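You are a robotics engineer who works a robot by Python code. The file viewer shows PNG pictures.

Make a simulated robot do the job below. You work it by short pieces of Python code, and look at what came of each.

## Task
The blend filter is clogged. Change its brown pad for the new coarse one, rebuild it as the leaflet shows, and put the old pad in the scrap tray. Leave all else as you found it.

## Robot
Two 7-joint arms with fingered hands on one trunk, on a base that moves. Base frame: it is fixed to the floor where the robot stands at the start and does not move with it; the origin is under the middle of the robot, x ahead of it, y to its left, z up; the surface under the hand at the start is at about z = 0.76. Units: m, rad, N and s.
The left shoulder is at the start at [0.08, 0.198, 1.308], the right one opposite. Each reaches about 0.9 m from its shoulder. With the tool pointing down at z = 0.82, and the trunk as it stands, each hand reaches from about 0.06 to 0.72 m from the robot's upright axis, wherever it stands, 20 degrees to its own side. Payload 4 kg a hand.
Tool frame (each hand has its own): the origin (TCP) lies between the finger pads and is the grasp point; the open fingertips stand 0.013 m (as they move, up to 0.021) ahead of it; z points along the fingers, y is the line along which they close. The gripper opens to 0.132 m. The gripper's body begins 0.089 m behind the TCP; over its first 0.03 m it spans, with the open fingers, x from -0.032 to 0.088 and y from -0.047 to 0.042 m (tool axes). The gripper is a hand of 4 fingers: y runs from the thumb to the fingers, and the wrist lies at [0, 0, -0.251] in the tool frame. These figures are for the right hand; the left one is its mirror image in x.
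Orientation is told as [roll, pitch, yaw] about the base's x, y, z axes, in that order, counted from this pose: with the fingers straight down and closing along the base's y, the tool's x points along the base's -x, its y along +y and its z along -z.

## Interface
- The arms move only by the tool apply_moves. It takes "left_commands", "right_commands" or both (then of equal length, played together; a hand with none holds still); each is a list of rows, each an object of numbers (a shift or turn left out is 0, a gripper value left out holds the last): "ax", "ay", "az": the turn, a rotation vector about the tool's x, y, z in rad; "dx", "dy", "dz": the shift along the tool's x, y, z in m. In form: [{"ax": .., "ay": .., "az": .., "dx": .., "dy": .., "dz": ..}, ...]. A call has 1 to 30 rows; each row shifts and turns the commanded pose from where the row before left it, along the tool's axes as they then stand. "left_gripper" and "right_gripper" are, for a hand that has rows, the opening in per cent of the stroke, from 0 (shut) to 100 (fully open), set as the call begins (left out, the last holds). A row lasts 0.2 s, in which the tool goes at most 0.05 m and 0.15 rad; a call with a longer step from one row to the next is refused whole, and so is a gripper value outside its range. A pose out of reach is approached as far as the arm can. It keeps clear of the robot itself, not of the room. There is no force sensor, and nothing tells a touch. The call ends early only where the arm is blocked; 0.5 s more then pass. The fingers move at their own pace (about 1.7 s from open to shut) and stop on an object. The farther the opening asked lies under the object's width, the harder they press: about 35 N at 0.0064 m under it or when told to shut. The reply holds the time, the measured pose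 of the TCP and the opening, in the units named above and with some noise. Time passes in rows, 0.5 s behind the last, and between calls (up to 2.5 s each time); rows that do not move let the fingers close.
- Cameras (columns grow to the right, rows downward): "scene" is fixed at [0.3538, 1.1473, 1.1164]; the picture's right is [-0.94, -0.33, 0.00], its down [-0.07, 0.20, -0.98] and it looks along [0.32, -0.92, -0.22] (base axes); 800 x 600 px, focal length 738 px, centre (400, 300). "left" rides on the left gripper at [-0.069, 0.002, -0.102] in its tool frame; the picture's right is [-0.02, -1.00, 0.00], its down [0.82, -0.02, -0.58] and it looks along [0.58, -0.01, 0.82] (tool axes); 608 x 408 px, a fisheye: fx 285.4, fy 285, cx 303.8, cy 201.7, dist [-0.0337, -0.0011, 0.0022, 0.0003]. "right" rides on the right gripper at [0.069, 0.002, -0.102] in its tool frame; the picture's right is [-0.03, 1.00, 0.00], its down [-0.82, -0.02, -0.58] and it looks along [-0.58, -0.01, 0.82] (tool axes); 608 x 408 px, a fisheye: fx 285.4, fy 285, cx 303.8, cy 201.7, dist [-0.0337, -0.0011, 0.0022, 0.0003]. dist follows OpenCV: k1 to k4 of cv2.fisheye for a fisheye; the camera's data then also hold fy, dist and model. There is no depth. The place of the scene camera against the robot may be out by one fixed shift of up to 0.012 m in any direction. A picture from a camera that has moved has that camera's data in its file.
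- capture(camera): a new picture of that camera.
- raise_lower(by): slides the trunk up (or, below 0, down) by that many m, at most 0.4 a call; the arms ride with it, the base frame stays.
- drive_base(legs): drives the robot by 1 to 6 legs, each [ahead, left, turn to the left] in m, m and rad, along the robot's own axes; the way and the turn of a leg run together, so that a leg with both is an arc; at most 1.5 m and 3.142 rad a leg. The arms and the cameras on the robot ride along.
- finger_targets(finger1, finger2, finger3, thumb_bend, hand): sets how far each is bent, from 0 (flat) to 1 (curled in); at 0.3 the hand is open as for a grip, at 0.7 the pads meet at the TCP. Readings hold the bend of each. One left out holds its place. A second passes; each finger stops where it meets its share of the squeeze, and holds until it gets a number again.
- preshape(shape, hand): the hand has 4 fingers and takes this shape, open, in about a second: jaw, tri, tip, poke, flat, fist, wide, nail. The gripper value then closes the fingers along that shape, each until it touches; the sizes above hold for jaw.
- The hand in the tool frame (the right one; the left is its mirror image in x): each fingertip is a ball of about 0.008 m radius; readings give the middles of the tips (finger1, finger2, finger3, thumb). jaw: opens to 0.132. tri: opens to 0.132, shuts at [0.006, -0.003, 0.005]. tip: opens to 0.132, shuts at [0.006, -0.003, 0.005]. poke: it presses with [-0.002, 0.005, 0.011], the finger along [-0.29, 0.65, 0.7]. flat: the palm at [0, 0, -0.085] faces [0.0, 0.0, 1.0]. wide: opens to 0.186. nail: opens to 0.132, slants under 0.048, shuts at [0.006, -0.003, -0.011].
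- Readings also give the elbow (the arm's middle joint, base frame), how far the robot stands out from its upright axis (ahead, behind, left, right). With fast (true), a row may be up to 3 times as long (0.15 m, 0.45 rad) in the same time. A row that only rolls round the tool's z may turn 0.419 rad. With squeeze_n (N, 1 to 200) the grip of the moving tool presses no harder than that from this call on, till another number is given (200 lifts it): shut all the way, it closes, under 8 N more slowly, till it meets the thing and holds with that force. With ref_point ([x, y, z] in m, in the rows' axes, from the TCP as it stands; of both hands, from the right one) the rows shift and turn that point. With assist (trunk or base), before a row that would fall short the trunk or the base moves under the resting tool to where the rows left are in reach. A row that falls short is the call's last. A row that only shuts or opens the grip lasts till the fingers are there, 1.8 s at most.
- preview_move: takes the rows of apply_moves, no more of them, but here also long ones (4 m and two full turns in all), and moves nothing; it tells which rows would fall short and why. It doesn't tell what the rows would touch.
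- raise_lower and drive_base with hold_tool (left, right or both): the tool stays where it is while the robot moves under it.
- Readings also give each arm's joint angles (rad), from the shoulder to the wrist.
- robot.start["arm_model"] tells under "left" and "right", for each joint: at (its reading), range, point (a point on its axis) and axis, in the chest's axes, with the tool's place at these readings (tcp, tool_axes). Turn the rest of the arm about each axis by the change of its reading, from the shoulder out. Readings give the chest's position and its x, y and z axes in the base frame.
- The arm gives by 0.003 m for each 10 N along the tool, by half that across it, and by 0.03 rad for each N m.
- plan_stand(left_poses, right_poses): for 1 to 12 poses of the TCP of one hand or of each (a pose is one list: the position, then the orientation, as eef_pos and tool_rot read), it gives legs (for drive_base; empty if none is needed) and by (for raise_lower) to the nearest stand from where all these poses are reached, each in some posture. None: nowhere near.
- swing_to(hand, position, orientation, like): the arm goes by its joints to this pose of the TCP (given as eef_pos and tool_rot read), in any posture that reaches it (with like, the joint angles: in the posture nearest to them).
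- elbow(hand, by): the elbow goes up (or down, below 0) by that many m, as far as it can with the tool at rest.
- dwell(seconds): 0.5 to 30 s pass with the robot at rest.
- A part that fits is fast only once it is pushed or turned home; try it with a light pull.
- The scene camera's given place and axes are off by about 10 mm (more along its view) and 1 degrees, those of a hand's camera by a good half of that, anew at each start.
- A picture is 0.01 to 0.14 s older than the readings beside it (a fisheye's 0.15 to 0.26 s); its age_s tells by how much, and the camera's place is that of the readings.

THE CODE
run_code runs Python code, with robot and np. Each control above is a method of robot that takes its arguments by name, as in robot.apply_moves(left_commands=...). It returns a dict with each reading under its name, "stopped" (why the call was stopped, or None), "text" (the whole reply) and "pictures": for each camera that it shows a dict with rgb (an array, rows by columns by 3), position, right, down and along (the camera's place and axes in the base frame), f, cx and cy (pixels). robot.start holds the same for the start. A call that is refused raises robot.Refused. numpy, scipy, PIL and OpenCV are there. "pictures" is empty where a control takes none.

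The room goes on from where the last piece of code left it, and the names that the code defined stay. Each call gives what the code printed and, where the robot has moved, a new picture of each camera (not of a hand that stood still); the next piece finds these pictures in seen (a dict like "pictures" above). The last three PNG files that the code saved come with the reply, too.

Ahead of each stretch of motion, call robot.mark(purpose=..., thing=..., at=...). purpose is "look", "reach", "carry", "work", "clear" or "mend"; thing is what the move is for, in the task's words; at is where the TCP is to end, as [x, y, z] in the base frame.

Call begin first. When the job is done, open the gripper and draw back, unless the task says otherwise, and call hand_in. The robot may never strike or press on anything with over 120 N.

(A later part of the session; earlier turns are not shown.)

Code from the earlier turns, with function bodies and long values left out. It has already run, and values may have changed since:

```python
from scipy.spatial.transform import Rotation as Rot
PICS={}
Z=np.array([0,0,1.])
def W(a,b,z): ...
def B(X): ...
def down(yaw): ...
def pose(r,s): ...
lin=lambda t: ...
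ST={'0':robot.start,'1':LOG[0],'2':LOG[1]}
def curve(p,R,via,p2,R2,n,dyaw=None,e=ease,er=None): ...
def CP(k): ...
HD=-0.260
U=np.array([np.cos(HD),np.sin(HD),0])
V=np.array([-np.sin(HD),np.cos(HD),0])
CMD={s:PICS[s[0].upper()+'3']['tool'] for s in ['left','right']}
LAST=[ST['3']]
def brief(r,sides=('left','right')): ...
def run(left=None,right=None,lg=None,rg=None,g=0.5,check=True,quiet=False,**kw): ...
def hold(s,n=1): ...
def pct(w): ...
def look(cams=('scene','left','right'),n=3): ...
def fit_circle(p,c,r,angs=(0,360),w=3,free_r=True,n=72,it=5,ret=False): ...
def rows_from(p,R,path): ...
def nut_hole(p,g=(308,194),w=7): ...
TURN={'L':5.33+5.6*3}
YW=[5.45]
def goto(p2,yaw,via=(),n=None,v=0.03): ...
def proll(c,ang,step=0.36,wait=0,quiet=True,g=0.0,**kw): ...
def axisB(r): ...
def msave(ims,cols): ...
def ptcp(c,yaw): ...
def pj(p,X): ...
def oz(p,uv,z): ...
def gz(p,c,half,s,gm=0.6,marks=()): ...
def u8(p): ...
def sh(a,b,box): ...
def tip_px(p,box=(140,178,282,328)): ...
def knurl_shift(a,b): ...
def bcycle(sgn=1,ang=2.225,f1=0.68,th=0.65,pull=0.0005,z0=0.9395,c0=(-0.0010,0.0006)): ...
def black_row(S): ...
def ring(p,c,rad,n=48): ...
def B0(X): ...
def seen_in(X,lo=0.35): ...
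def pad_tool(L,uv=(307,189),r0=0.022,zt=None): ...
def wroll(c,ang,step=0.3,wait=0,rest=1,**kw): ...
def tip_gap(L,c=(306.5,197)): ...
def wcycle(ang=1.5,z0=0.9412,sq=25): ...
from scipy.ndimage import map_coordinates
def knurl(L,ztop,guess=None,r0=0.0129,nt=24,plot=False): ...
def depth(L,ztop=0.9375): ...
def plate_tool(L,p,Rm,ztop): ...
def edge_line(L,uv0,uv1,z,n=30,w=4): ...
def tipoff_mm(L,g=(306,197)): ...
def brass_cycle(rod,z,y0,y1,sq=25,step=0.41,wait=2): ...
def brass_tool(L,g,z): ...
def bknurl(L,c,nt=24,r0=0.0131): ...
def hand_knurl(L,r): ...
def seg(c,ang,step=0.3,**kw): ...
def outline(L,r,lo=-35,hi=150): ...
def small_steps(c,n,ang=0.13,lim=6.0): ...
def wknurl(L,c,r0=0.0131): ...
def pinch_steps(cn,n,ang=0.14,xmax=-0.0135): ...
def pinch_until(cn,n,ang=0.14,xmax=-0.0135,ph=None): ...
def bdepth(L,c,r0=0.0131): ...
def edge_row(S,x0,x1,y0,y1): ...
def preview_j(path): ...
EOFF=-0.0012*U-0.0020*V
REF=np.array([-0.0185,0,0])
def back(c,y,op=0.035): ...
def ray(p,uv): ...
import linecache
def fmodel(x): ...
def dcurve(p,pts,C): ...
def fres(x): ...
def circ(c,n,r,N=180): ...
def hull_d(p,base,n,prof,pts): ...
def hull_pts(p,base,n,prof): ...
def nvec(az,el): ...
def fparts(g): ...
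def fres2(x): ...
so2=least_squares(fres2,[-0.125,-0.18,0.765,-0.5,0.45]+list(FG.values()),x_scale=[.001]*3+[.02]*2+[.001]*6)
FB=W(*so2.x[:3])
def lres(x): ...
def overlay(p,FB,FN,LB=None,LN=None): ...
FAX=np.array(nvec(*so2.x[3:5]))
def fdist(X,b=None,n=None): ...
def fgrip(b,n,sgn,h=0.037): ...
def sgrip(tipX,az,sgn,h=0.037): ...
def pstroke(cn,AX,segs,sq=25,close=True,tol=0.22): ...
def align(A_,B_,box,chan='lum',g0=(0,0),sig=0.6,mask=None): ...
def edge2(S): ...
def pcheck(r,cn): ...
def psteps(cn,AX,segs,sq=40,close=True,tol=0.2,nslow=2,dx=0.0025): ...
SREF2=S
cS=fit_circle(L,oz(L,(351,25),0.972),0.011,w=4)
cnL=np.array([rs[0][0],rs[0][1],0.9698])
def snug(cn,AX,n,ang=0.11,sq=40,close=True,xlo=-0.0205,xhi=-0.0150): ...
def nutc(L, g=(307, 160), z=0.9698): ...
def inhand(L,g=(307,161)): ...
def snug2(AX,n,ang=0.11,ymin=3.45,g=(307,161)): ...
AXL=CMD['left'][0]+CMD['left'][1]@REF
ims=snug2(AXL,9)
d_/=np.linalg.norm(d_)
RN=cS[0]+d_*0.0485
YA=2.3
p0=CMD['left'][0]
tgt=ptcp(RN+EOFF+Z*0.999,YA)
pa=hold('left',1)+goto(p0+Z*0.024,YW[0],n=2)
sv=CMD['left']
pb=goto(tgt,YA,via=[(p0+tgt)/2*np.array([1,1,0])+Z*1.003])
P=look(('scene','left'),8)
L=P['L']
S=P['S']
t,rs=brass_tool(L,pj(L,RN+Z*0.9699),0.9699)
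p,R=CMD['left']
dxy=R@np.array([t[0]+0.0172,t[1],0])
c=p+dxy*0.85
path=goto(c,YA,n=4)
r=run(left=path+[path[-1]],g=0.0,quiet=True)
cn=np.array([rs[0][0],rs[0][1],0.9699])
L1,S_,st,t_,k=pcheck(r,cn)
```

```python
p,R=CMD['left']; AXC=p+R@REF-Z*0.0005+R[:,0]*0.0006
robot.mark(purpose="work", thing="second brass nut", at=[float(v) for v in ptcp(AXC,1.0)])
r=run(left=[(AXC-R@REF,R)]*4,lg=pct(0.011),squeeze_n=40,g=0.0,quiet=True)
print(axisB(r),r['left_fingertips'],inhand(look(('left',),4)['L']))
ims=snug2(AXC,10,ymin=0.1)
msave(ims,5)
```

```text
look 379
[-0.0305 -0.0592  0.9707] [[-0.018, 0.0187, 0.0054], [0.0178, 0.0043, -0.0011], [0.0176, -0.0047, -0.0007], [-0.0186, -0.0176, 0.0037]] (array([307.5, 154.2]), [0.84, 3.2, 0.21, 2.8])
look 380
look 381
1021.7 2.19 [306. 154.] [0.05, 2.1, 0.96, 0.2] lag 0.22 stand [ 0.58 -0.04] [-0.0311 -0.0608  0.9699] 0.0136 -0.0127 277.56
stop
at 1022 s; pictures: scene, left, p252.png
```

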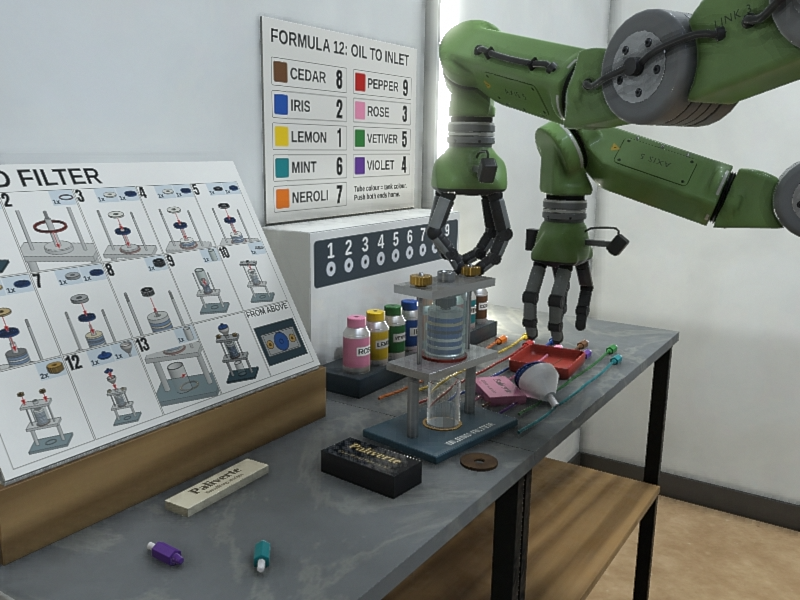

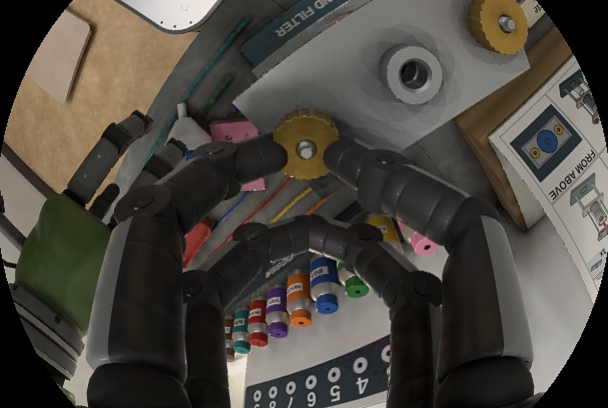

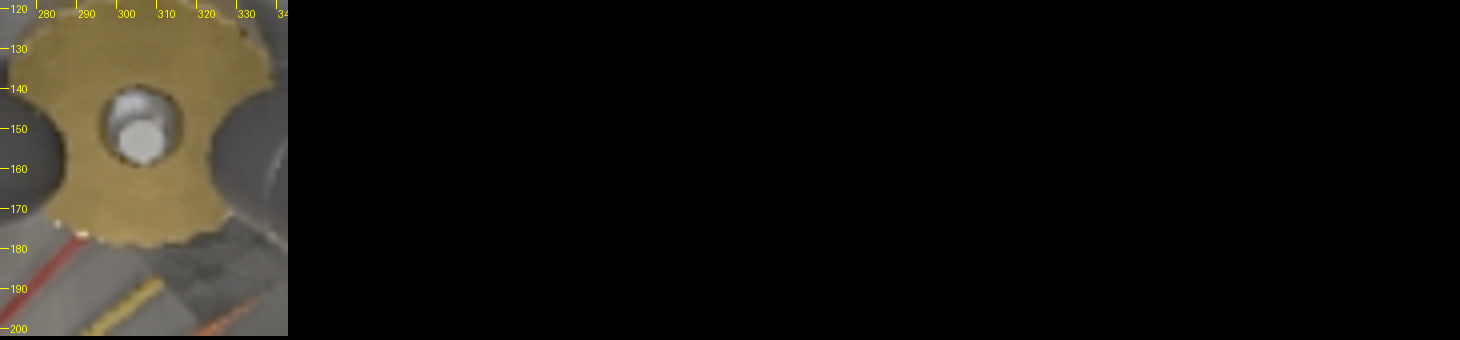

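```python
r=run(left=hold('left',3),lg=pct(0.036),g=0.0,quiet=True)
L1,S_,st,t_,k=pcheck(r,cn)
def wphase(L,g):
    h,o=inhand(L,g); p=np.array(L['position']); c=oz(L,h,p[2]-0.1035); d=p-c; a0=np.arctan2(d@V,d@U)
    return h,round((o[0]+a0/0.2618)%1,2),o
for i,g in ((378,(309,160)),(379,(307,154)),(380,(307,154)),(381,(306,149)),(382,(307,155))): print(i,wphase(CP('L%d'%i),g),wknurl(CP('L%d'%i),cn))
msave([gz(CP('L%d'%i),(307,152),(40,44),5,0.6) for i in (378,380,381,382)],4)
```

```text
look 382
1023.5 yaw 2.19 knurl [0.44, 0.14, 0.48, 0.15] tool [-0.0179  0.0014  0.0017] stand [ 0.6  -0.04] axis [-0.0327 -0.0574  0.9724] tips 0.026 -0.0264 j7 0.382 edge 277.91
378 (array([309.8, 160.5]), np.float64(0.05), [0.02, 4.3, 0.15, 1.6]) ([0.1, 0.27, 0.06, 0.17], array([-0.0163, -0.0005,  0.0024]))
379 (array([307.5, 154.2]), np.float64(0.77), [0.84, 3.2, 0.21, 2.8]) ([0.8, 0.23, 0.81, 0.19], array([-0.0198,  0.0007,  0.0006]))
380 (array([307.5, 154.5]), np.float64(0.76), [0.83, 3.4, 0.25, 2.7]) ([0.79, 0.23, 0.81, 0.19], array([-0.0198,  0.0007,  0.0006]))
381 (array([306.5, 148.5]), np.float64(0.64), [0.08, 2.0, 0.09, 1.4]) ([0.45, 0.25, 0.5, 0.17], array([-0.022 ,  0.0005, -0.0001]))
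382 (array([305. , 157.5]), np.float64(0.47), [0.93, 4.5, 0.16, 1.5]) ([0.44, 0.14, 0.48, 0.15], array([-0.0179,  0.0014,  0.0017]))
at 1024 s; pictures: scene, left, p253.png
```

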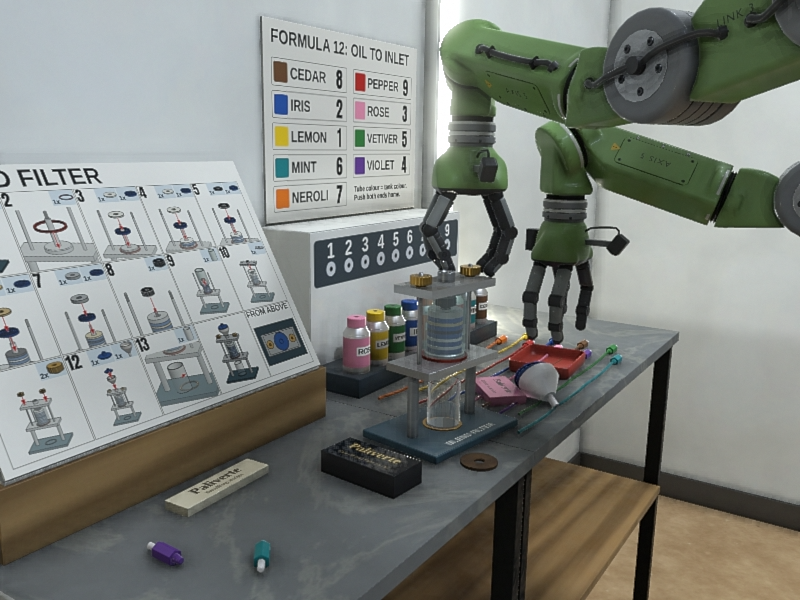

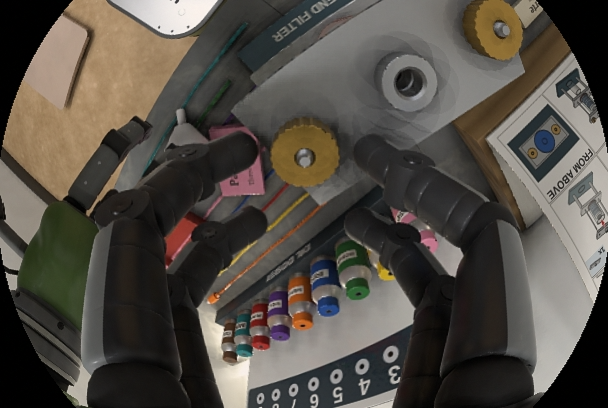

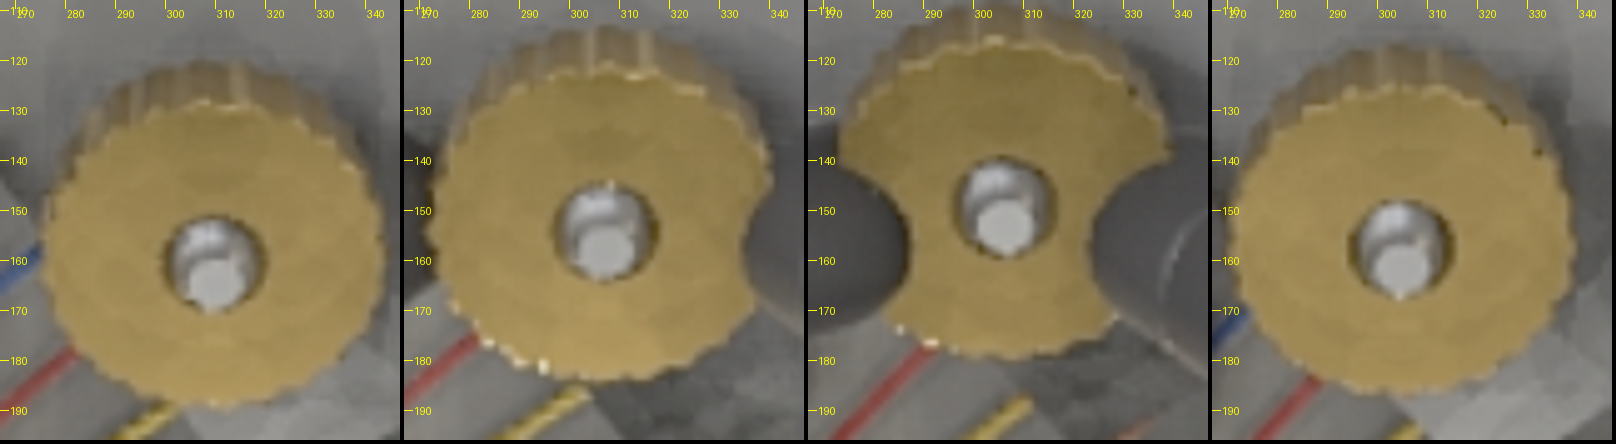

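```python
p,R=CMD['left']; AXC=p+R@REF-R[:,0]*0.0020+R[:,1]*0.0006
r=run(left=[(AXC-R@REF,R)]*2,g=0.0,quiet=True)
h,o=inhand(look(('left',),4)['L'],(307,160)); print(h,axisB(r))
if 158.5<h[1]<166:
    r=run(left=hold('left',4),lg=pct(0.011),squeeze_n=30,g=0.0,quiet=True)
    P=look(('scene','left'),4); h,o=inhand(P['L'],(307,160)); print(h,axisB(r),r['left_fingertips']); SREF2=P['S']
    if 158<h[1]<166:
        ims=snug2(AXC,14,ang=0.145,ymin=0.1); msave(ims,7)
```

```text
look 383
[307.  157.5] [-0.0331 -0.0569  0.9714]
at 1024 s; pictures: scene
```

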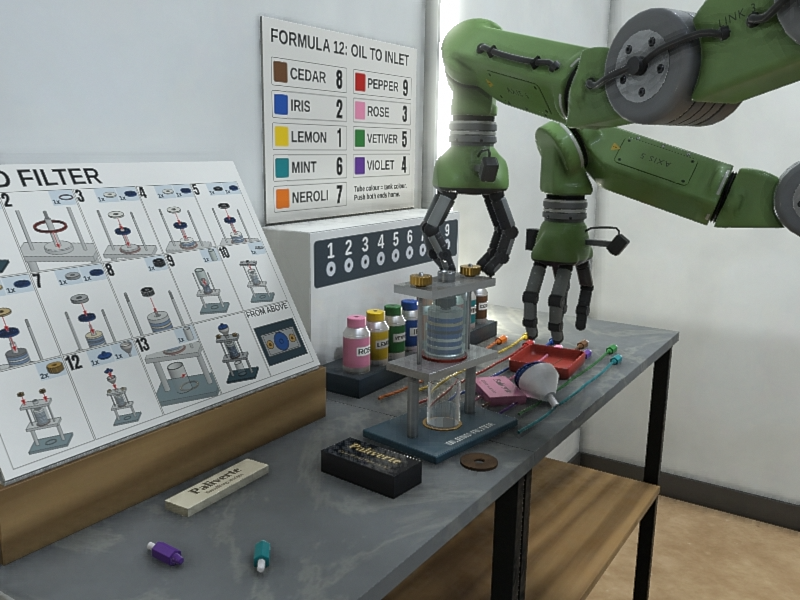

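```python
p,R=CMD['left']; AXC=p+R@REF-R[:,0]*0.0015
r=run(left=[(AXC-R@REF,R)]*2,g=0.0,quiet=True)
h,o=inhand(look(('left',),4)['L'],(307,160)); print(h,axisB(r),B(AXC))
if 158.5<h[1]<166:
    r=run(left=hold('left',4),lg=pct(0.011),squeeze_n=30,g=0.0,quiet=True)
    P=look(('scene','left'),4); h,o=inhand(P['L'],(307,160)); print(h,axisB(r),r['left_fingertips']); SREF2=P['S']
    if 158<h[1]<166:
        ims=snug2(AXC,14,ang=0.145,ymin=0.1); msave(ims,7)
```

```text
look 384
[307.8 163.5] [-0.0351 -0.056   0.9716] [-0.0359702  -0.05608625  0.9698    ]
look 385
[309.5 163.5] [-0.0347 -0.0555  0.9703] [[-0.0182, 0.0238, 0.0056], [0.0174, 0.005, -0.001], [0.0181, -0.0036, -0.0017], [-0.0191, -0.017, 0.0035]]
look 386
look 387
1027.2 2.04 [309.2 165.5] [0.75, 2.8, 0.84, 5.1] lag -0.15 stand [-0.  0.] [-0.0346 -0.0548  0.9706] 0.0142 -0.0143 273.21
look 388
1027.8 1.9 [309.5 165.2] [0.8, 4.5, 0.87, 2.3] lag 0.05 stand [-0.    0.01] [-0.0343 -0.0555  0.9714] 0.0142 -0.0133 273.57
look 389
1028.4 1.75 [310.5 165.2] [0.77, 3.5, 0.27, 2.3] lag -0.03 stand [0.   0.01] [-0.0345 -0.0555  0.9709] 0.0142 -0.0133 273.23
look 390
1029.0 1.61 [310.5 165. ] [0.81, 3.0, 0.3, 3.7] lag 0.04 stand [0.   0.02] [-0.0335 -0.0555  0.9703] 0.0142 -0.0133 277.62
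look 391
1029.6 1.46 [310.5 164.5] [0.83, 4.0, 0.71, 1.0] lag 0.02 stand [-0.    0.02] [-0.0338 -0.0544  0.9703] 0.0142 -0.0133 277.97
look 392
1030.2 1.32 [311.  164.2] [0.82, 4.3, 0.79, 7.3] lag -0.01 stand [-0.01  0.02] [-0.033  -0.0547  0.9701] 0.0142 -0.0133 277.98
look 393
1030.8 1.17 [311.  164.5] [0.72, 5.8, 0.8, 5.0] lag -0.1 stand [0.   0.01] [-0.0333 -0.0549  0.9697] 0.0142 -0.0133 277.99
look 394
1031.4 1.03 [310.8 164.2] [0.78, 4.1, 0.81, 4.1] lag 0.06 stand [0.   0.01] [-0.033  -0.0544  0.9706] 0.0142 -0.0133 278.02
look 395
1032.1 0.88 [310.5 164.5] [0.88, 6.1, 0.77, 6.7] lag 0.1 stand [0.   0.02] [-0.0318 -0.0541  0.9708] 0.0142 -0.0133 277.24
look 396
1032.8 0.74 [311.  164.2] [0.85, 5.8, 0.77, 3.6] lag -0.03 stand [0.04 0.01] [-0.0326 -0.0548  0.971 ] 0.0128 -0.0161 276.73
look 397
1033.3 0.59 [311.5 163.5] [0.76, 4.9, 0.77, 9.5] lag -0.09 stand [0.   0.02] [-0.0329 -0.0543  0.9714] 0.0128 -0.0161 276.83
look 398
1034.0 0.45 [311.8 163.8] [0.77, 3.6, 0.85, 14.2] lag 0.01 stand [0.06 0.02] [-0.0309 -0.0543  0.9714] 0.0128 -0.0141 276.92
look 399
1034.5 0.3 [311.2 163.8] [0.04, 1.2, 0.81, 12.9] lag 0.27 stand [ 0.18 -0.04] [-0.0322 -0.0551  0.9722] 0.0134 -0.0141 277.11
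look 400
1035.1 0.16 [311.  163.8] [0.98, 0.8, 0.78, 10.3] lag -0.06 stand [ 0.19 -0.04] [-0.0321 -0.0546  0.9698] 0.0134 -0.0141 277.03
at 1035 s; pictures: scene, left
```

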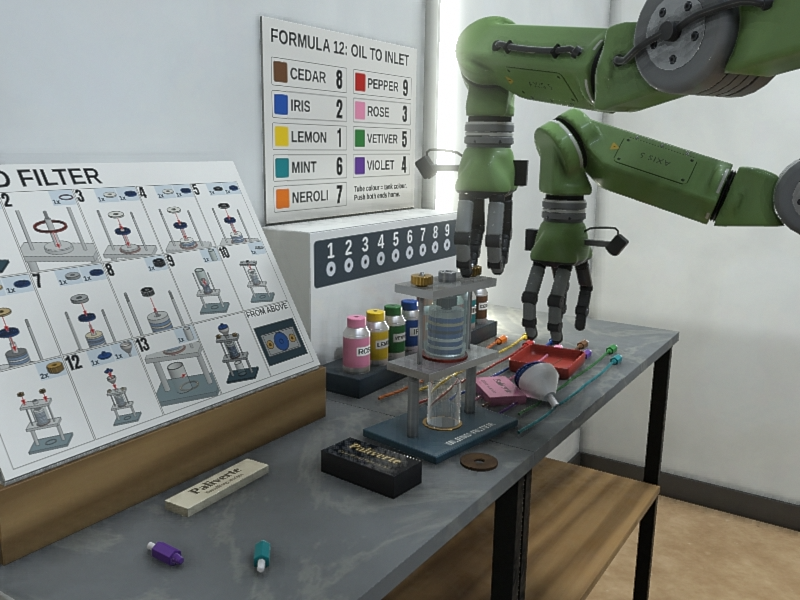

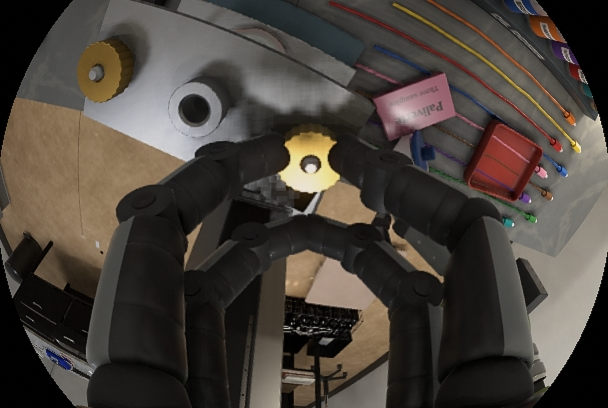

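```python
r=back(AXC+Z*0.0005,2.3,op=0.036)
P=look(('scene','left'),6); S=P['S']; h,o=inhand(P['L'],(307,160)); print(h,axisB(r),B(AXC))
S377=CP('S377'); print('right nut vs 377',align(S377,S,(457,262,481,279),'y'),'left',align(S377,S,(407,271,434,290),'y'),'near',align(S377,S,(390,281,404,298)))
msave([gz(P['L'],(307,160),(20,20),14,0.8),gz(CP('L361'),(308,156),(20,20),14,0.8),gz(S,(465,272),(20,20),14,0.7)],3)
```

```text
look 401
[307. 162.] [-0.0343 -0.0558  0.9722] [-0.0359702  -0.05608625  0.9698    ]
right nut vs 377 (array([1.39, 0.42]), 9.0) left (array([0.46, 0.03]), 3.0) near (array([ 0.3 , -0.09]), 2.1)
at 1040 s; pictures: scene, left, p255.png
```

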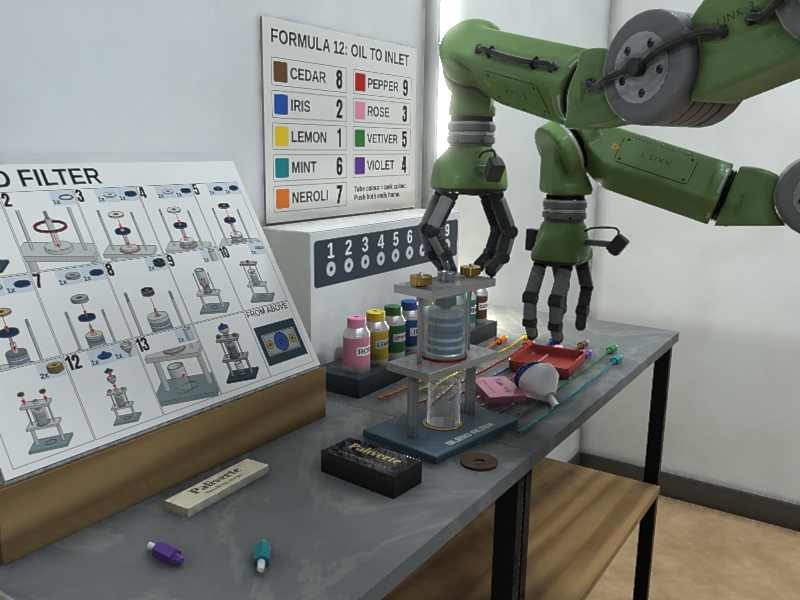

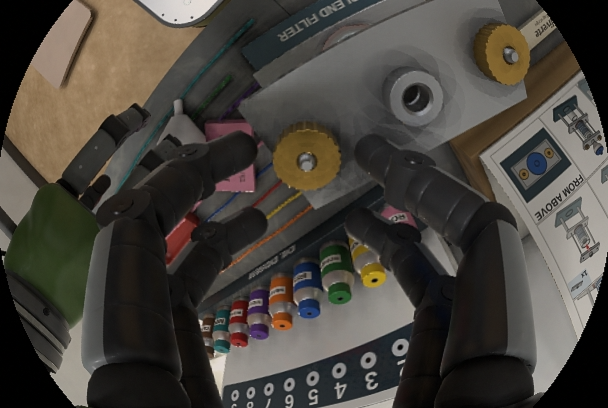

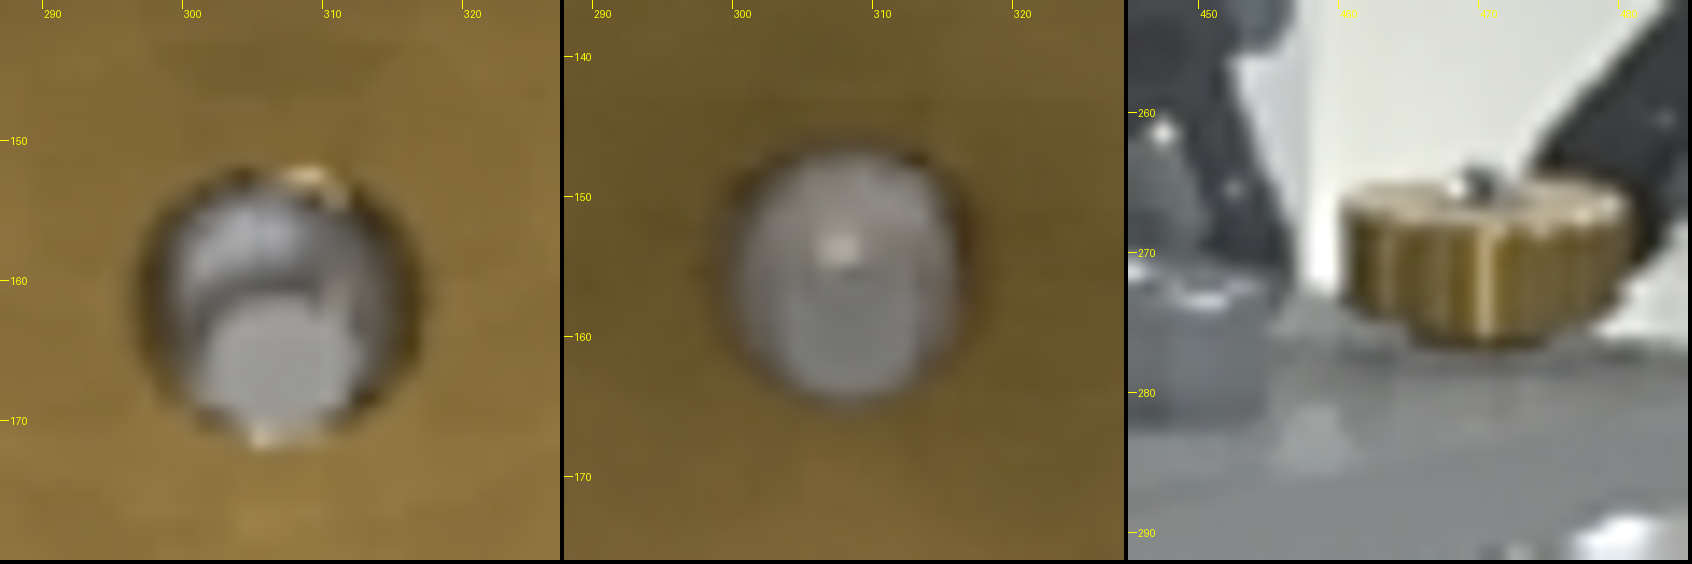

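```python
REF=np.array([-0.0163,0,0])
r=run(left=hold('left',5),lg=pct(0.011),squeeze_n=30,g=0.0,quiet=True)
P=look(('scene','left'),4); h,o=inhand(P['L'],(307,160)); print(h,axisB(r),r['left_fingertips']); SREF2=P['S']
AXC=CMD['left'][0]+CMD['left'][1]@REF
if 158<h[1]<166.5:
    ims=snug2(AXC,14,ang=0.145,ymin=0.2); msave(ims,7)
```

```text
look 402
[306.5 164.5] [-0.0332 -0.0577  0.9714] [[-0.0174, 0.0147, 0.0034], [0.0177, 0.0035, 0.0], [0.0176, -0.0016, -0.0012], [-0.0198, -0.0124, 0.0026]]
look 403
look 404
1042.1 2.15 [306.5 164.5] [0.88, 4.3, 0.92, 1.3] lag 0.06 stand [-0.  0.] [-0.0331 -0.0567  0.9721] 0.0149 -0.0124 271.72
look 405
1042.8 2.01 [307.  165.2] [0.77, 3.8, 0.79, 4.7] lag -0.11 stand [-0.  0.] [-0.034  -0.0559  0.9709] 0.0141 -0.0131 272.56
look 406
1043.5 1.86 [307.5 165. ] [0.92, 3.2, 0.84, 2.4] lag 0.15 stand [0.01 0.01] [-0.0332 -0.0562  0.9723] 0.0141 -0.0133 279.2
look 407
1044.2 1.72 [308.5 165.5] [0.92, 4.0, 0.5, 2.5] lag 0.0 stand [0.01 0.01] [-0.0329 -0.0562  0.971 ] 0.0141 -0.0134 279.18
look 408
1044.9 1.57 [307.5 166.2] [0.89, 3.4, 0.79, 1.4] lag -0.03 stand [0.   0.01] [-0.033  -0.0556  0.9709] 0.0141 -0.0134 278.42
look 409
1045.6 1.43 [307.2 166.2] [0.89, 3.9, 0.77, 6.9] lag 0.0 stand [-0.01  0.01] [-0.0324 -0.0552  0.9704] 0.0141 -0.0134 278.33
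look 410
1046.3 1.28 [307.8 166.5] [0.79, 6.6, 0.89, 7.6] lag -0.1 stand [-0.01  0.01] [-0.0313 -0.0562  0.9709] 0.0141 -0.013 278.28
look 411
1047.0 1.14 [300. 168.] [0.3, 2.3, 0.56, 1.0] lag 0.51 stand [ 1.39 -2.04] [-0.0312 -0.0497  0.9692] 0.0038 -0.0031 274.22
stop
at 1047 s; pictures: scene, left
```

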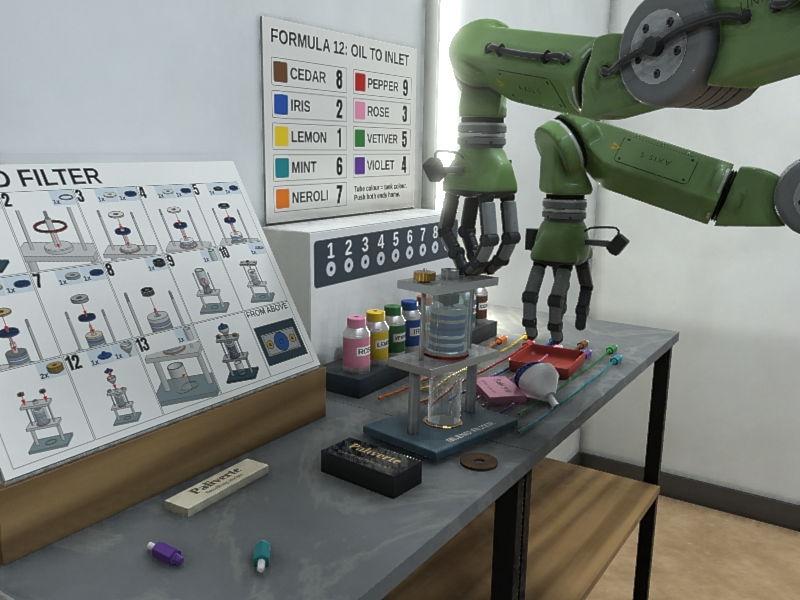

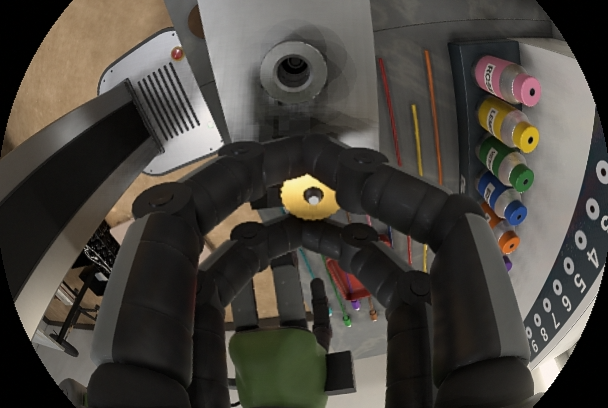

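```python
brief(LAST[0],['left'])
pm,Rm_=pose(LAST[0],'left'); p,R=CMD['left']
robot.mark(purpose="clear", thing="second brass nut", at=[float(v) for v in pm+Z*0.03])
c=p+0.6*(pm-p); c[2]=0.972
r=run(left=[(c,R)]*3,lg=pct(0.032),g=0.0)
P=look(('scene','left'),4); msave([gz(P['L'],(307,160),(100,100),4,0.7),gz(P['S'],(450,300),(66,66),6,0.7)],2)
```

```text
t 1047.0 stopped None
left B [-0.038  -0.0645  0.9691] err [ 0.0033  0.008  -0.0012] tilt [-0.002 -0.004] yaw 1.144 roterr [ 0.002 -0.004  0.004] w 0.0101 j [-0.492, -0.115, 1.269, 0.592, 2.379, 2.169, -0.602]
   tips [[-0.0186, 0.0038, 0.0006], [0.018, 0.0052, 0.0004], [0.0185, -0.0023, 0.0001], [-0.0194, -0.0031, -0.0002]] [0.73, 0.72, 0.74, 0.69]
t 1048.4 stopped None
left B [-0.0389 -0.0669  0.9718] err [ 0.0004  0.0009 -0.0002] tilt [ 0.002 -0.002] yaw 1.141 roterr [0.003 0.001 0.001] w 0.0323 j [-0.489, -0.117, 1.278, 0.59, 2.375, 2.18, -0.614]
   tips [[-0.0174, 0.0249, 0.0041], [0.0182, 0.0238, 0.0055], [0.0176, -0.0234, 0.006], [-0.0179, -0.0239, 0.0059]] [0.6, 0.61, 0.6, 0.6]
look 412
at 1048 s; pictures: scene, left, p257.png
```

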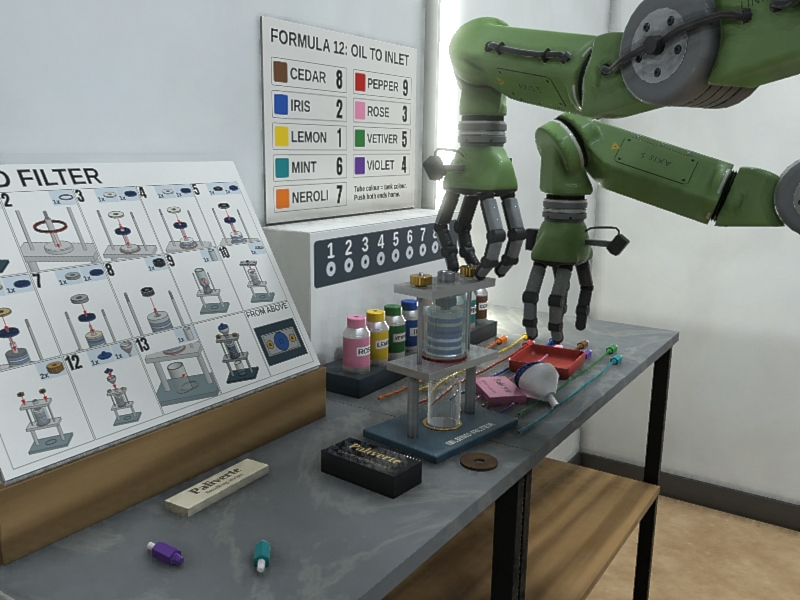

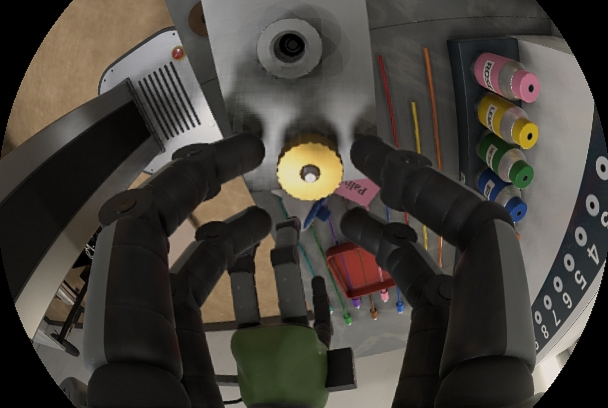

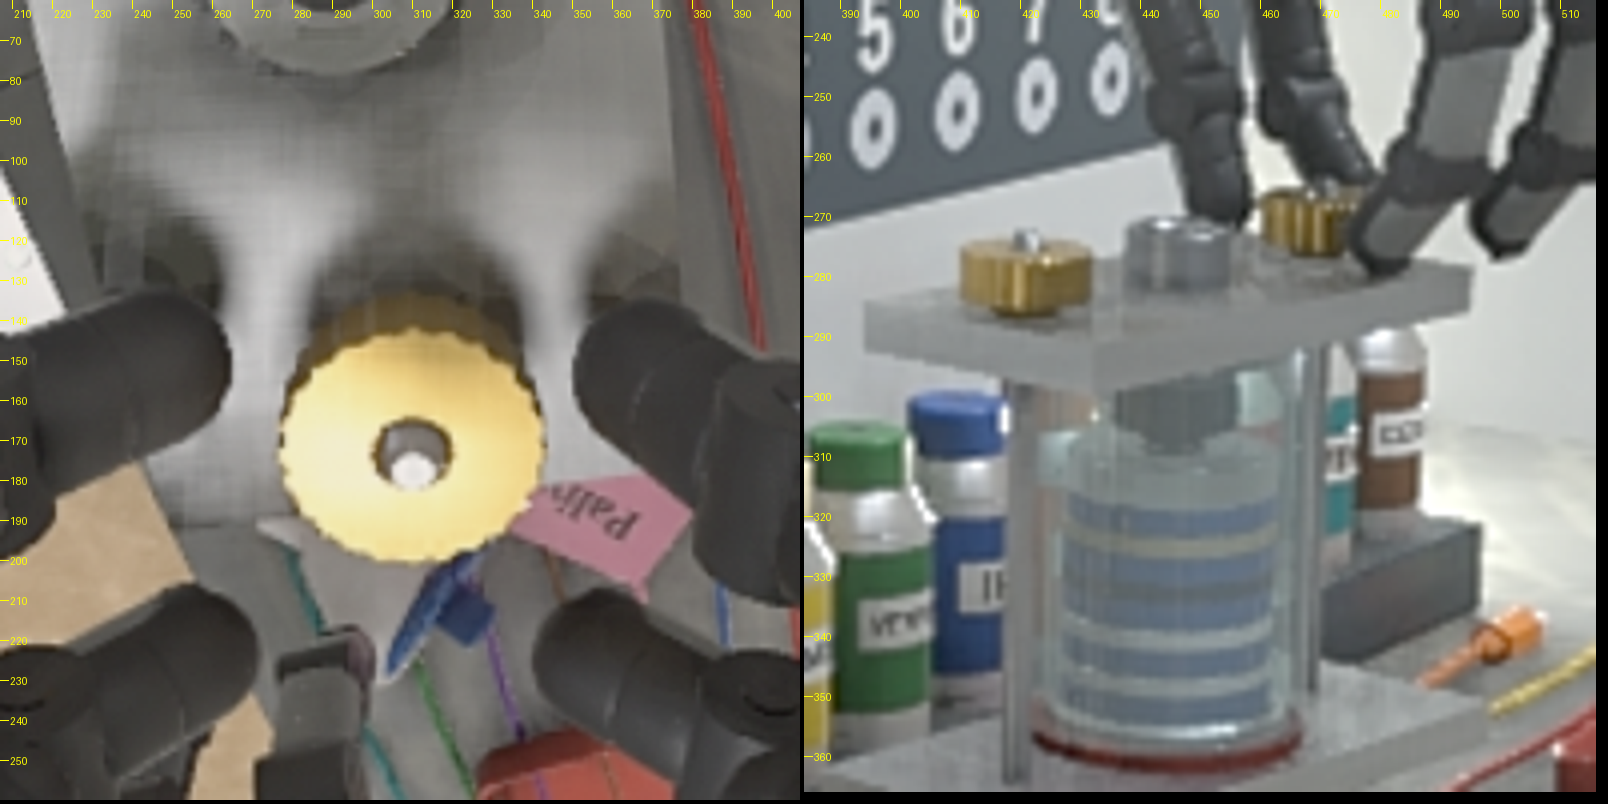

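```python
print([ (k,B(ST[k]['left_eef_pos']).round(3).tolist(),ST[k]['t']) for k in map(str,range(9,45)) if k in ST])
print({k:v for k,v in TURN.items()})
```

```text
[('9', [-0.005, 0.041, 0.971], 26.9), ('10', [-0.001, 0.041, 0.972], 30.6), ('11', [-0.002, 0.041, 0.975], 31.5), ('12', [-0.003, 0.04, 0.978], 32.8), ('13', [-0.004, 0.041, 0.973], 37.9), ('14', [-0.003, 0.04, 0.974], 42.2), ('15', [-0.004, 0.041, 0.973], 46.5), ('16', [-0.003, 0.04, 0.977], 50.8), ('17', [-0.005, 0.041, 0.975], 55.1), ('18', [-0.003, 0.04, 0.975], 59.4), ('19', [-0.004, 0.04, 0.974], 64.1), ('20', [-0.002, 0.041, 0.976], 68.6), ('21', [-0.003, 0.04, 0.974], 73.1), ('22', [-0.004, 0.04, 0.977], 77.6), ('23', [-0.003, 0.042, 0.996], 78.7), ('24', [-0.062, 0.306, 0.785], 84.2), ('25', [-0.063, 0.304, 0.772], 86.7), ('26', [-0.016, -0.056, 1.0], 93.2), ('27', [-0.016, -0.056, 1.0], 93.2), ('28', [-0.029, -0.05, 0.992], 98.6), ('29', [-0.028, -0.05, 0.996], 102.5), ('30', [-0.079, 0.298, 0.777], 109.1), ('31', [-0.079, 0.298, 0.777], 109.1), ('32', [-0.057, 0.17, 0.969], 111.6), ('33', [-0.057, 0.17, 0.969], 111.6), ('34', [-0.177, 0.375, 0.88], 114.0), ('35', [-0.166, 0.373, 0.902], 118.1), ('36', [-0.373, -0.158, 0.787], 124.6), ('37', [-0.372, -0.158, 0.388], 131.2), ('38', [-0.438, -0.189, 0.316], 134.2), ('39', [-0.421, -0.202, 0.279], 136.9), ('40', [-0.426, -0.18, 0.283], 138.6), ('41', [-0.425, -0.179, 0.296], 142.7), ('42', [-0.424, -0.18, 0.695], 147.9), ('43', [-0.055, 0.292, 0.777], 155.2), ('44', [-0.055, 0.292, 0.777], 156.6)]
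{'L': 34.42999999999999}
at 1048 s; pictures: none, as the robot has not moved
```

```python
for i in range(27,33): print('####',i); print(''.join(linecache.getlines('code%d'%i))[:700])
ks=[k for k in ('L8','L9','L10') if k in PICS]; print(ks,[ST[k[1:]]['left_eef_pos'] for k in ks])
msave([gz(CP(k),(306,195),(40,40),7,0.7) for k in ks],3)
```

```text
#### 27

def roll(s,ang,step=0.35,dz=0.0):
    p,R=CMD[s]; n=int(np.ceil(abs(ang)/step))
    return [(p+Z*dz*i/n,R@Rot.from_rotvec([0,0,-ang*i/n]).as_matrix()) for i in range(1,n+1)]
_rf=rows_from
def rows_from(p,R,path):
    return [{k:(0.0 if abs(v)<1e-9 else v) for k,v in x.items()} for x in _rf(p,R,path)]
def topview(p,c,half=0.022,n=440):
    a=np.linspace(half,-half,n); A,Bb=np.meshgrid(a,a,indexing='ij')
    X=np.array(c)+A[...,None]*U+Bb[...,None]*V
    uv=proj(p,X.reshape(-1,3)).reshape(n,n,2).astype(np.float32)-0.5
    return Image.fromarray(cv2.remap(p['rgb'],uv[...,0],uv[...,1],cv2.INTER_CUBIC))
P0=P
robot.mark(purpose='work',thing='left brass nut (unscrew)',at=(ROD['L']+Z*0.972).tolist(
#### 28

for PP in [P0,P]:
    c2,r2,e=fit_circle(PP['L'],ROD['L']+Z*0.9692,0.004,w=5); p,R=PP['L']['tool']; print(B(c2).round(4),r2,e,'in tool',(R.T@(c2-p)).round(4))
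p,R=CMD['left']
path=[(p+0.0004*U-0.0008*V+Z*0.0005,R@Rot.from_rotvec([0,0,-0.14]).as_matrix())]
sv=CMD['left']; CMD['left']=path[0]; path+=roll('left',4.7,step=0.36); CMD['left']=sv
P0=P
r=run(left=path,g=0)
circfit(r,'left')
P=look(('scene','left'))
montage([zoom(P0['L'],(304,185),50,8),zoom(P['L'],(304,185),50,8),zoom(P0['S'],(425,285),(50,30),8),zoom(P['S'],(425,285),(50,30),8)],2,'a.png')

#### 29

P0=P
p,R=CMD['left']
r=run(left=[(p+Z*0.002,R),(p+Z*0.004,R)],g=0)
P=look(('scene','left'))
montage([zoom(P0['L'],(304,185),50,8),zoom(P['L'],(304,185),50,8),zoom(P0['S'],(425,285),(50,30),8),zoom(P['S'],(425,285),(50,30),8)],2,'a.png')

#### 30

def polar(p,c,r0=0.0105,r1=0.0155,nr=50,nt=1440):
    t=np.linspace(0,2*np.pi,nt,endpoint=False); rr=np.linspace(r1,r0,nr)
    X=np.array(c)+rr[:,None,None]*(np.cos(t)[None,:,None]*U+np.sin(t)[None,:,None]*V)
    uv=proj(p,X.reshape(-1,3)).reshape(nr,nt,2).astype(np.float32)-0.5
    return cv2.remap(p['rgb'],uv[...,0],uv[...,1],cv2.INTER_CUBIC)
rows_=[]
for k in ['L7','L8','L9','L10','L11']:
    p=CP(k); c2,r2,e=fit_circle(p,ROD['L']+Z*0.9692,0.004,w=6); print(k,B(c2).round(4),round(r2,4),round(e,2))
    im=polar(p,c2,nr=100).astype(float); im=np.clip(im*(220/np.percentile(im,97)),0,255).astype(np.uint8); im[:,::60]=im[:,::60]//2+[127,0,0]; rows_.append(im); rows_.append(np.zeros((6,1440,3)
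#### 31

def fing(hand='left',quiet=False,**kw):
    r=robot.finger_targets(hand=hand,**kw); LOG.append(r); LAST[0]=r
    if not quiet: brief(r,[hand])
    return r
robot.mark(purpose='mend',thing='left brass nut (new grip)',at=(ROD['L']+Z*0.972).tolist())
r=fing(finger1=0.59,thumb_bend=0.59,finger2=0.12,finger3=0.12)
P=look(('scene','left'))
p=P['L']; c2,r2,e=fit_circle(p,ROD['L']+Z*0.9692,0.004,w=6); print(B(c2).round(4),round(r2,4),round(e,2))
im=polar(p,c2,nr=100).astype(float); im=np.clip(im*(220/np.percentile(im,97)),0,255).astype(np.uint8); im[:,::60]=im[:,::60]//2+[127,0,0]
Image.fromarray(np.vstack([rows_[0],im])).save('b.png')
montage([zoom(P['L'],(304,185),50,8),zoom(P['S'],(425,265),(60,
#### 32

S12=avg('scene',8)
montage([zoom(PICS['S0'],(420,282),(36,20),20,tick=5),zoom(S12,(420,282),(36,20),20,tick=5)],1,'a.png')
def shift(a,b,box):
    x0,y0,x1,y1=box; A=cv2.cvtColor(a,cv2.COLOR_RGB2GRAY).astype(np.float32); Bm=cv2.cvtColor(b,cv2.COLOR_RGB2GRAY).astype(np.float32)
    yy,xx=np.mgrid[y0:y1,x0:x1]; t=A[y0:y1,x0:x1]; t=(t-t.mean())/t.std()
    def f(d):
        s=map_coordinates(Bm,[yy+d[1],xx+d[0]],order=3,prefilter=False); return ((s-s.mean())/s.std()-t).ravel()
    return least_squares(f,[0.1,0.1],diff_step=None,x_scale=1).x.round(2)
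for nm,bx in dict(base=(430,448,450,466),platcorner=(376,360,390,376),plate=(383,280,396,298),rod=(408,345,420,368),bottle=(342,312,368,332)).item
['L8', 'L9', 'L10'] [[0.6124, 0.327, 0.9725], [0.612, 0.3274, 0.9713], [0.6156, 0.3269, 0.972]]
at 1048 s; pictures: p258.png
```

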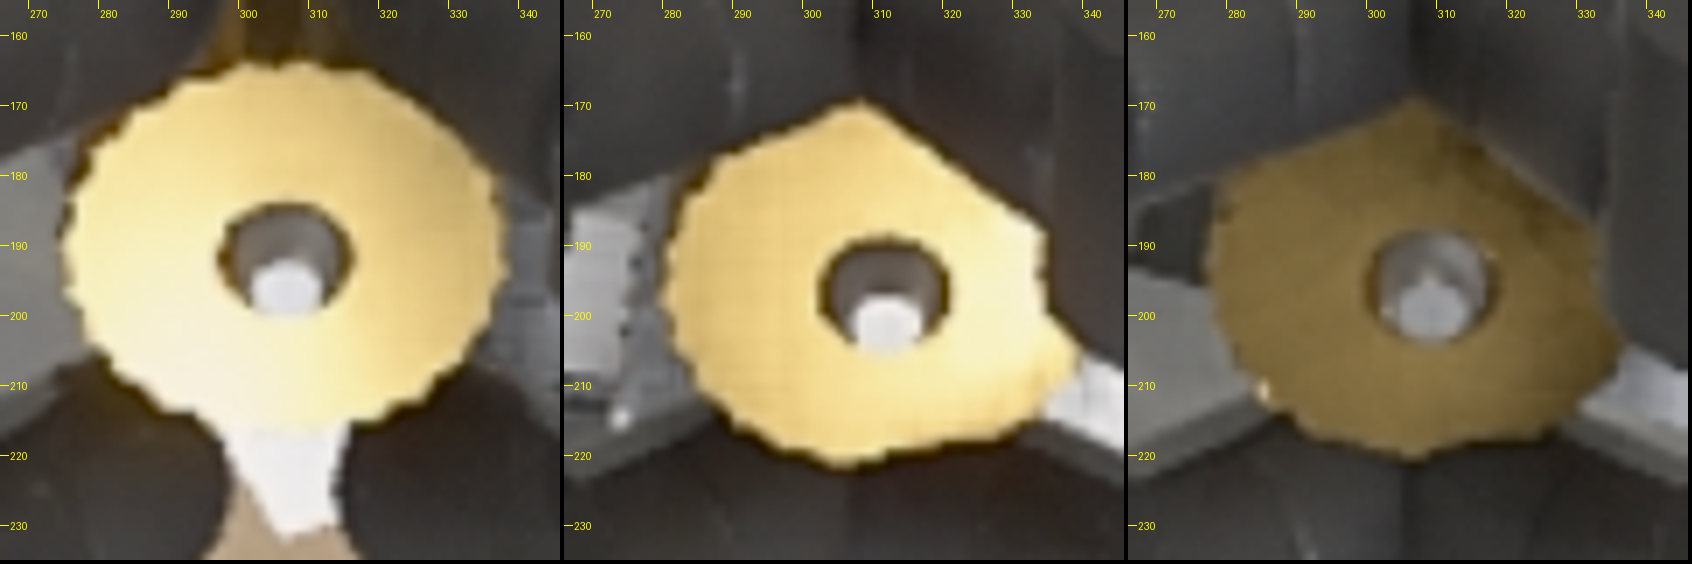

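```python
from scipy.optimize import brentq
def protr(k,g,z=0.9697):
    L=CP(k); h=nut_hole(L,g)[0]; lum=np.asarray(L['rgb'],float)[...,1]
    ys=np.arange(h[1]-13,h[1]+13,0.05); pr_=np.mean([map_coordinates(lum,[ys-0.5,np.full_like(ys,h[0]+dx-0.5)],order=1) for dx in (-1,-0.5,0,0.5,1)],0)
    lo=pr_[(ys>h[1]-6)&(ys<h[1]-1)].mean(); a=pr_[ys<h[1]-10.5].mean(); b=pr_[(ys>h[1]+3)&(ys<h[1]+6)].mean()
    y1=ys[np.argmax(pr_<(a+lo)/2)]; m=ys>h[1]-2; y2=ys[m][np.argmax(pr_[m]>(b+lo)/2)]
    c=oz(L,h,z); d=np.array(L['position'])-c; d[2]=0; d/=np.linalg.norm(d)
    e1=oz(L,(h[0],y1),z)
    f=lambda t: pj(L,e1-d*(0.0040-0.0019)+Z*t)[1]-y2
    return h.round(1),round(y1,2),round(y2,2),round(brentq(f,-0.004,0.012)*1000,2)
for k,g in (('L7',(306,186)),('L8',(306,191)),('L9',(311,197)),('L412',(310,173)),('L411',(314,196)),('L400',(311,164)),('L356',(308,163)),('L332',(308,158)),('L321',(307,158))):
    try: print(k,protr(k,g))
    except Exception as e: print(k,e)
msave([gz(CP('L8'),(307,192),(14,14),16,1.0),gz(CP('L412'),(310,173),(14,14),16,1.0),gz(CP('L400'),(311,164),(14,14),16,1.0),gz(CP('L321'),(307,158),(14,14),16,1.0)],4)
```

```text
L7 (array([308.2, 189.5]), np.float64(176.5), np.float64(187.5), 7.63)
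L8 (array([307.2, 191.8]), np.float64(183.8), np.float64(192.4), 3.22)
L9 (array([311.5, 197. ]), np.float64(188.65), np.float64(197.5), 3.32)
L412 (array([310.5, 173.2]), np.float64(164.1), np.float64(173.4), 3.69)
L411 (array([313.5, 195.8]), np.float64(186.75), np.float64(196.15), 3.6)
L400 (array([311. , 163.8]), np.float64(154.75), np.float64(164.05), 3.59)
L356 (array([309.2, 162.8]), np.float64(154.05), np.float64(162.75), 3.18)
L332 (array([309.2, 156.5]), np.float64(147.5), np.float64(155.6), 2.73)
L321 (array([307.2, 157.2]), np.float64(148.85), np.float64(156.15), 2.02)
at 1048 s; pictures: p259.png
```

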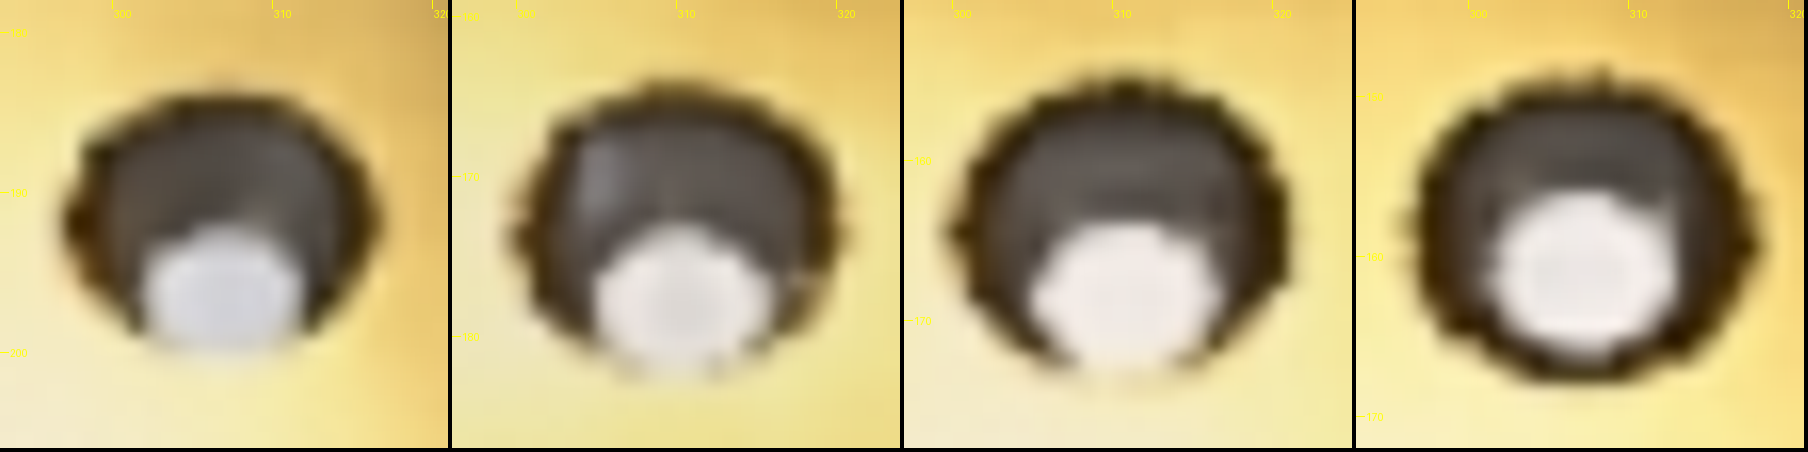

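```python
cS=fit_circle(CP('L412'),oz(CP('L412'),(290,46),0.972),0.011,w=4); SKT=cS[0]; print('socket',B(SKT).round(4),cS[1:])
pl,Rl=CMD['left']; LP=W(-0.02,0.16,1.08)
lpath=curve(pl,Rl,[pl+Z*0.035,W(-0.03,0.02,1.05)],LP,down(HD+1.35),12)
pc,Rc=CMD['right']
for sgn in (1,-1):
    pg,Rg=fgrip(FB,FAX,sgn); pre=pg-Rg[:,2]*0.075
    n_=int(np.ceil(np.linalg.norm(Rot.from_matrix(Rg@Rc.T).as_rotvec())/0.135))
    rpath=curve(pc,Rc,(),pre,Rg,max(n_,6),er=lin)
    pu,Ru=sgrip(FB+Z*0.09,so2.x[3],sgn); ps,Rs_=sgrip(SKT+Z*0.008,-0.25,sgn)
    rest=[(pg,Rg)]+curve(pg,Rg,(),pu,Ru,4,er=lin)+curve(pu,Ru,[W(-0.12,-0.12,1.03)],ps,Rs_,5,er=lin)
    print(sgn,len(rpath),B(pre).round(3),robot.preview_move(right_commands=rows_from(pc,Rc,rpath+rest))['text'][:500])
print(robot.start['arm_model']['right'])
```

```text
socket [-0.0202 -0.0101  0.972 ] (np.float64(0.01062532978948352), 0.23894818699417403)
1 19 [-0.129 -0.166  0.852] every row is in reach
right fingertips at the last pose, as now bent (base frame): [[0.574, 0.24, 1.035], [0.574, 0.24, 0.999], [0.607, 0.32, 0.999], [0.607, 0.321, 1.035]]
-1 6 [-0.129 -0.166  0.852] every row is in reach
right fingertips at the last pose, as now bent (base frame): [[0.607, 0.32, 0.999], [0.607, 0.32, 1.035], [0.574, 0.24, 1.035], [0.574, 0.239, 0.999]]
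{'at': [-0.06667, -0.71908, 1.04824, 1.73224, 1.84778, 2.8599, 0.34366], 'range': [[-1.8675, 1.8675], [-1.15192, 2.16421], [-0.45379, 1.65806], [0.03491, 2.56563], [-2.86234, 2.86234], [-2.86234, 2.86234], [-3.00197, 3.00197]], 'point': [[0.0788, -0.1974, 0.1003], [0.0789, -0.1974, 0.0002], [-0.0314, -0.2048, -0.1262], [0.057, -0.1989, -0.2734], [0.1598, -0.1921, -0.2591], [0.3423, -0.1799, -0.1612], [0.3425, -0.1798, -0.2312]], 'axis': [[0.0008, -0.0001, -1.0], [0.0666, -0.9978, 0.0001], [0.0666, -0.9978, 0.0001], [0.0666, -0.9978, 0.0001], [0.8797, 0.0588, 0.4719], [0.8164, 0.2917, -0.4984], [0.002, 0.0007, -1.0]], 'slides': [False, False, False, False, False, False, False], 'tcp': [0.3428, -0.1797, -0.4126], 'tool_axes': [[-1.0, 0.0004, -0.0019], [0.0004, 1.0, 0.0007], [0.002, 0.0007, -1.0]]}
at 1048 s; pictures: scene
```

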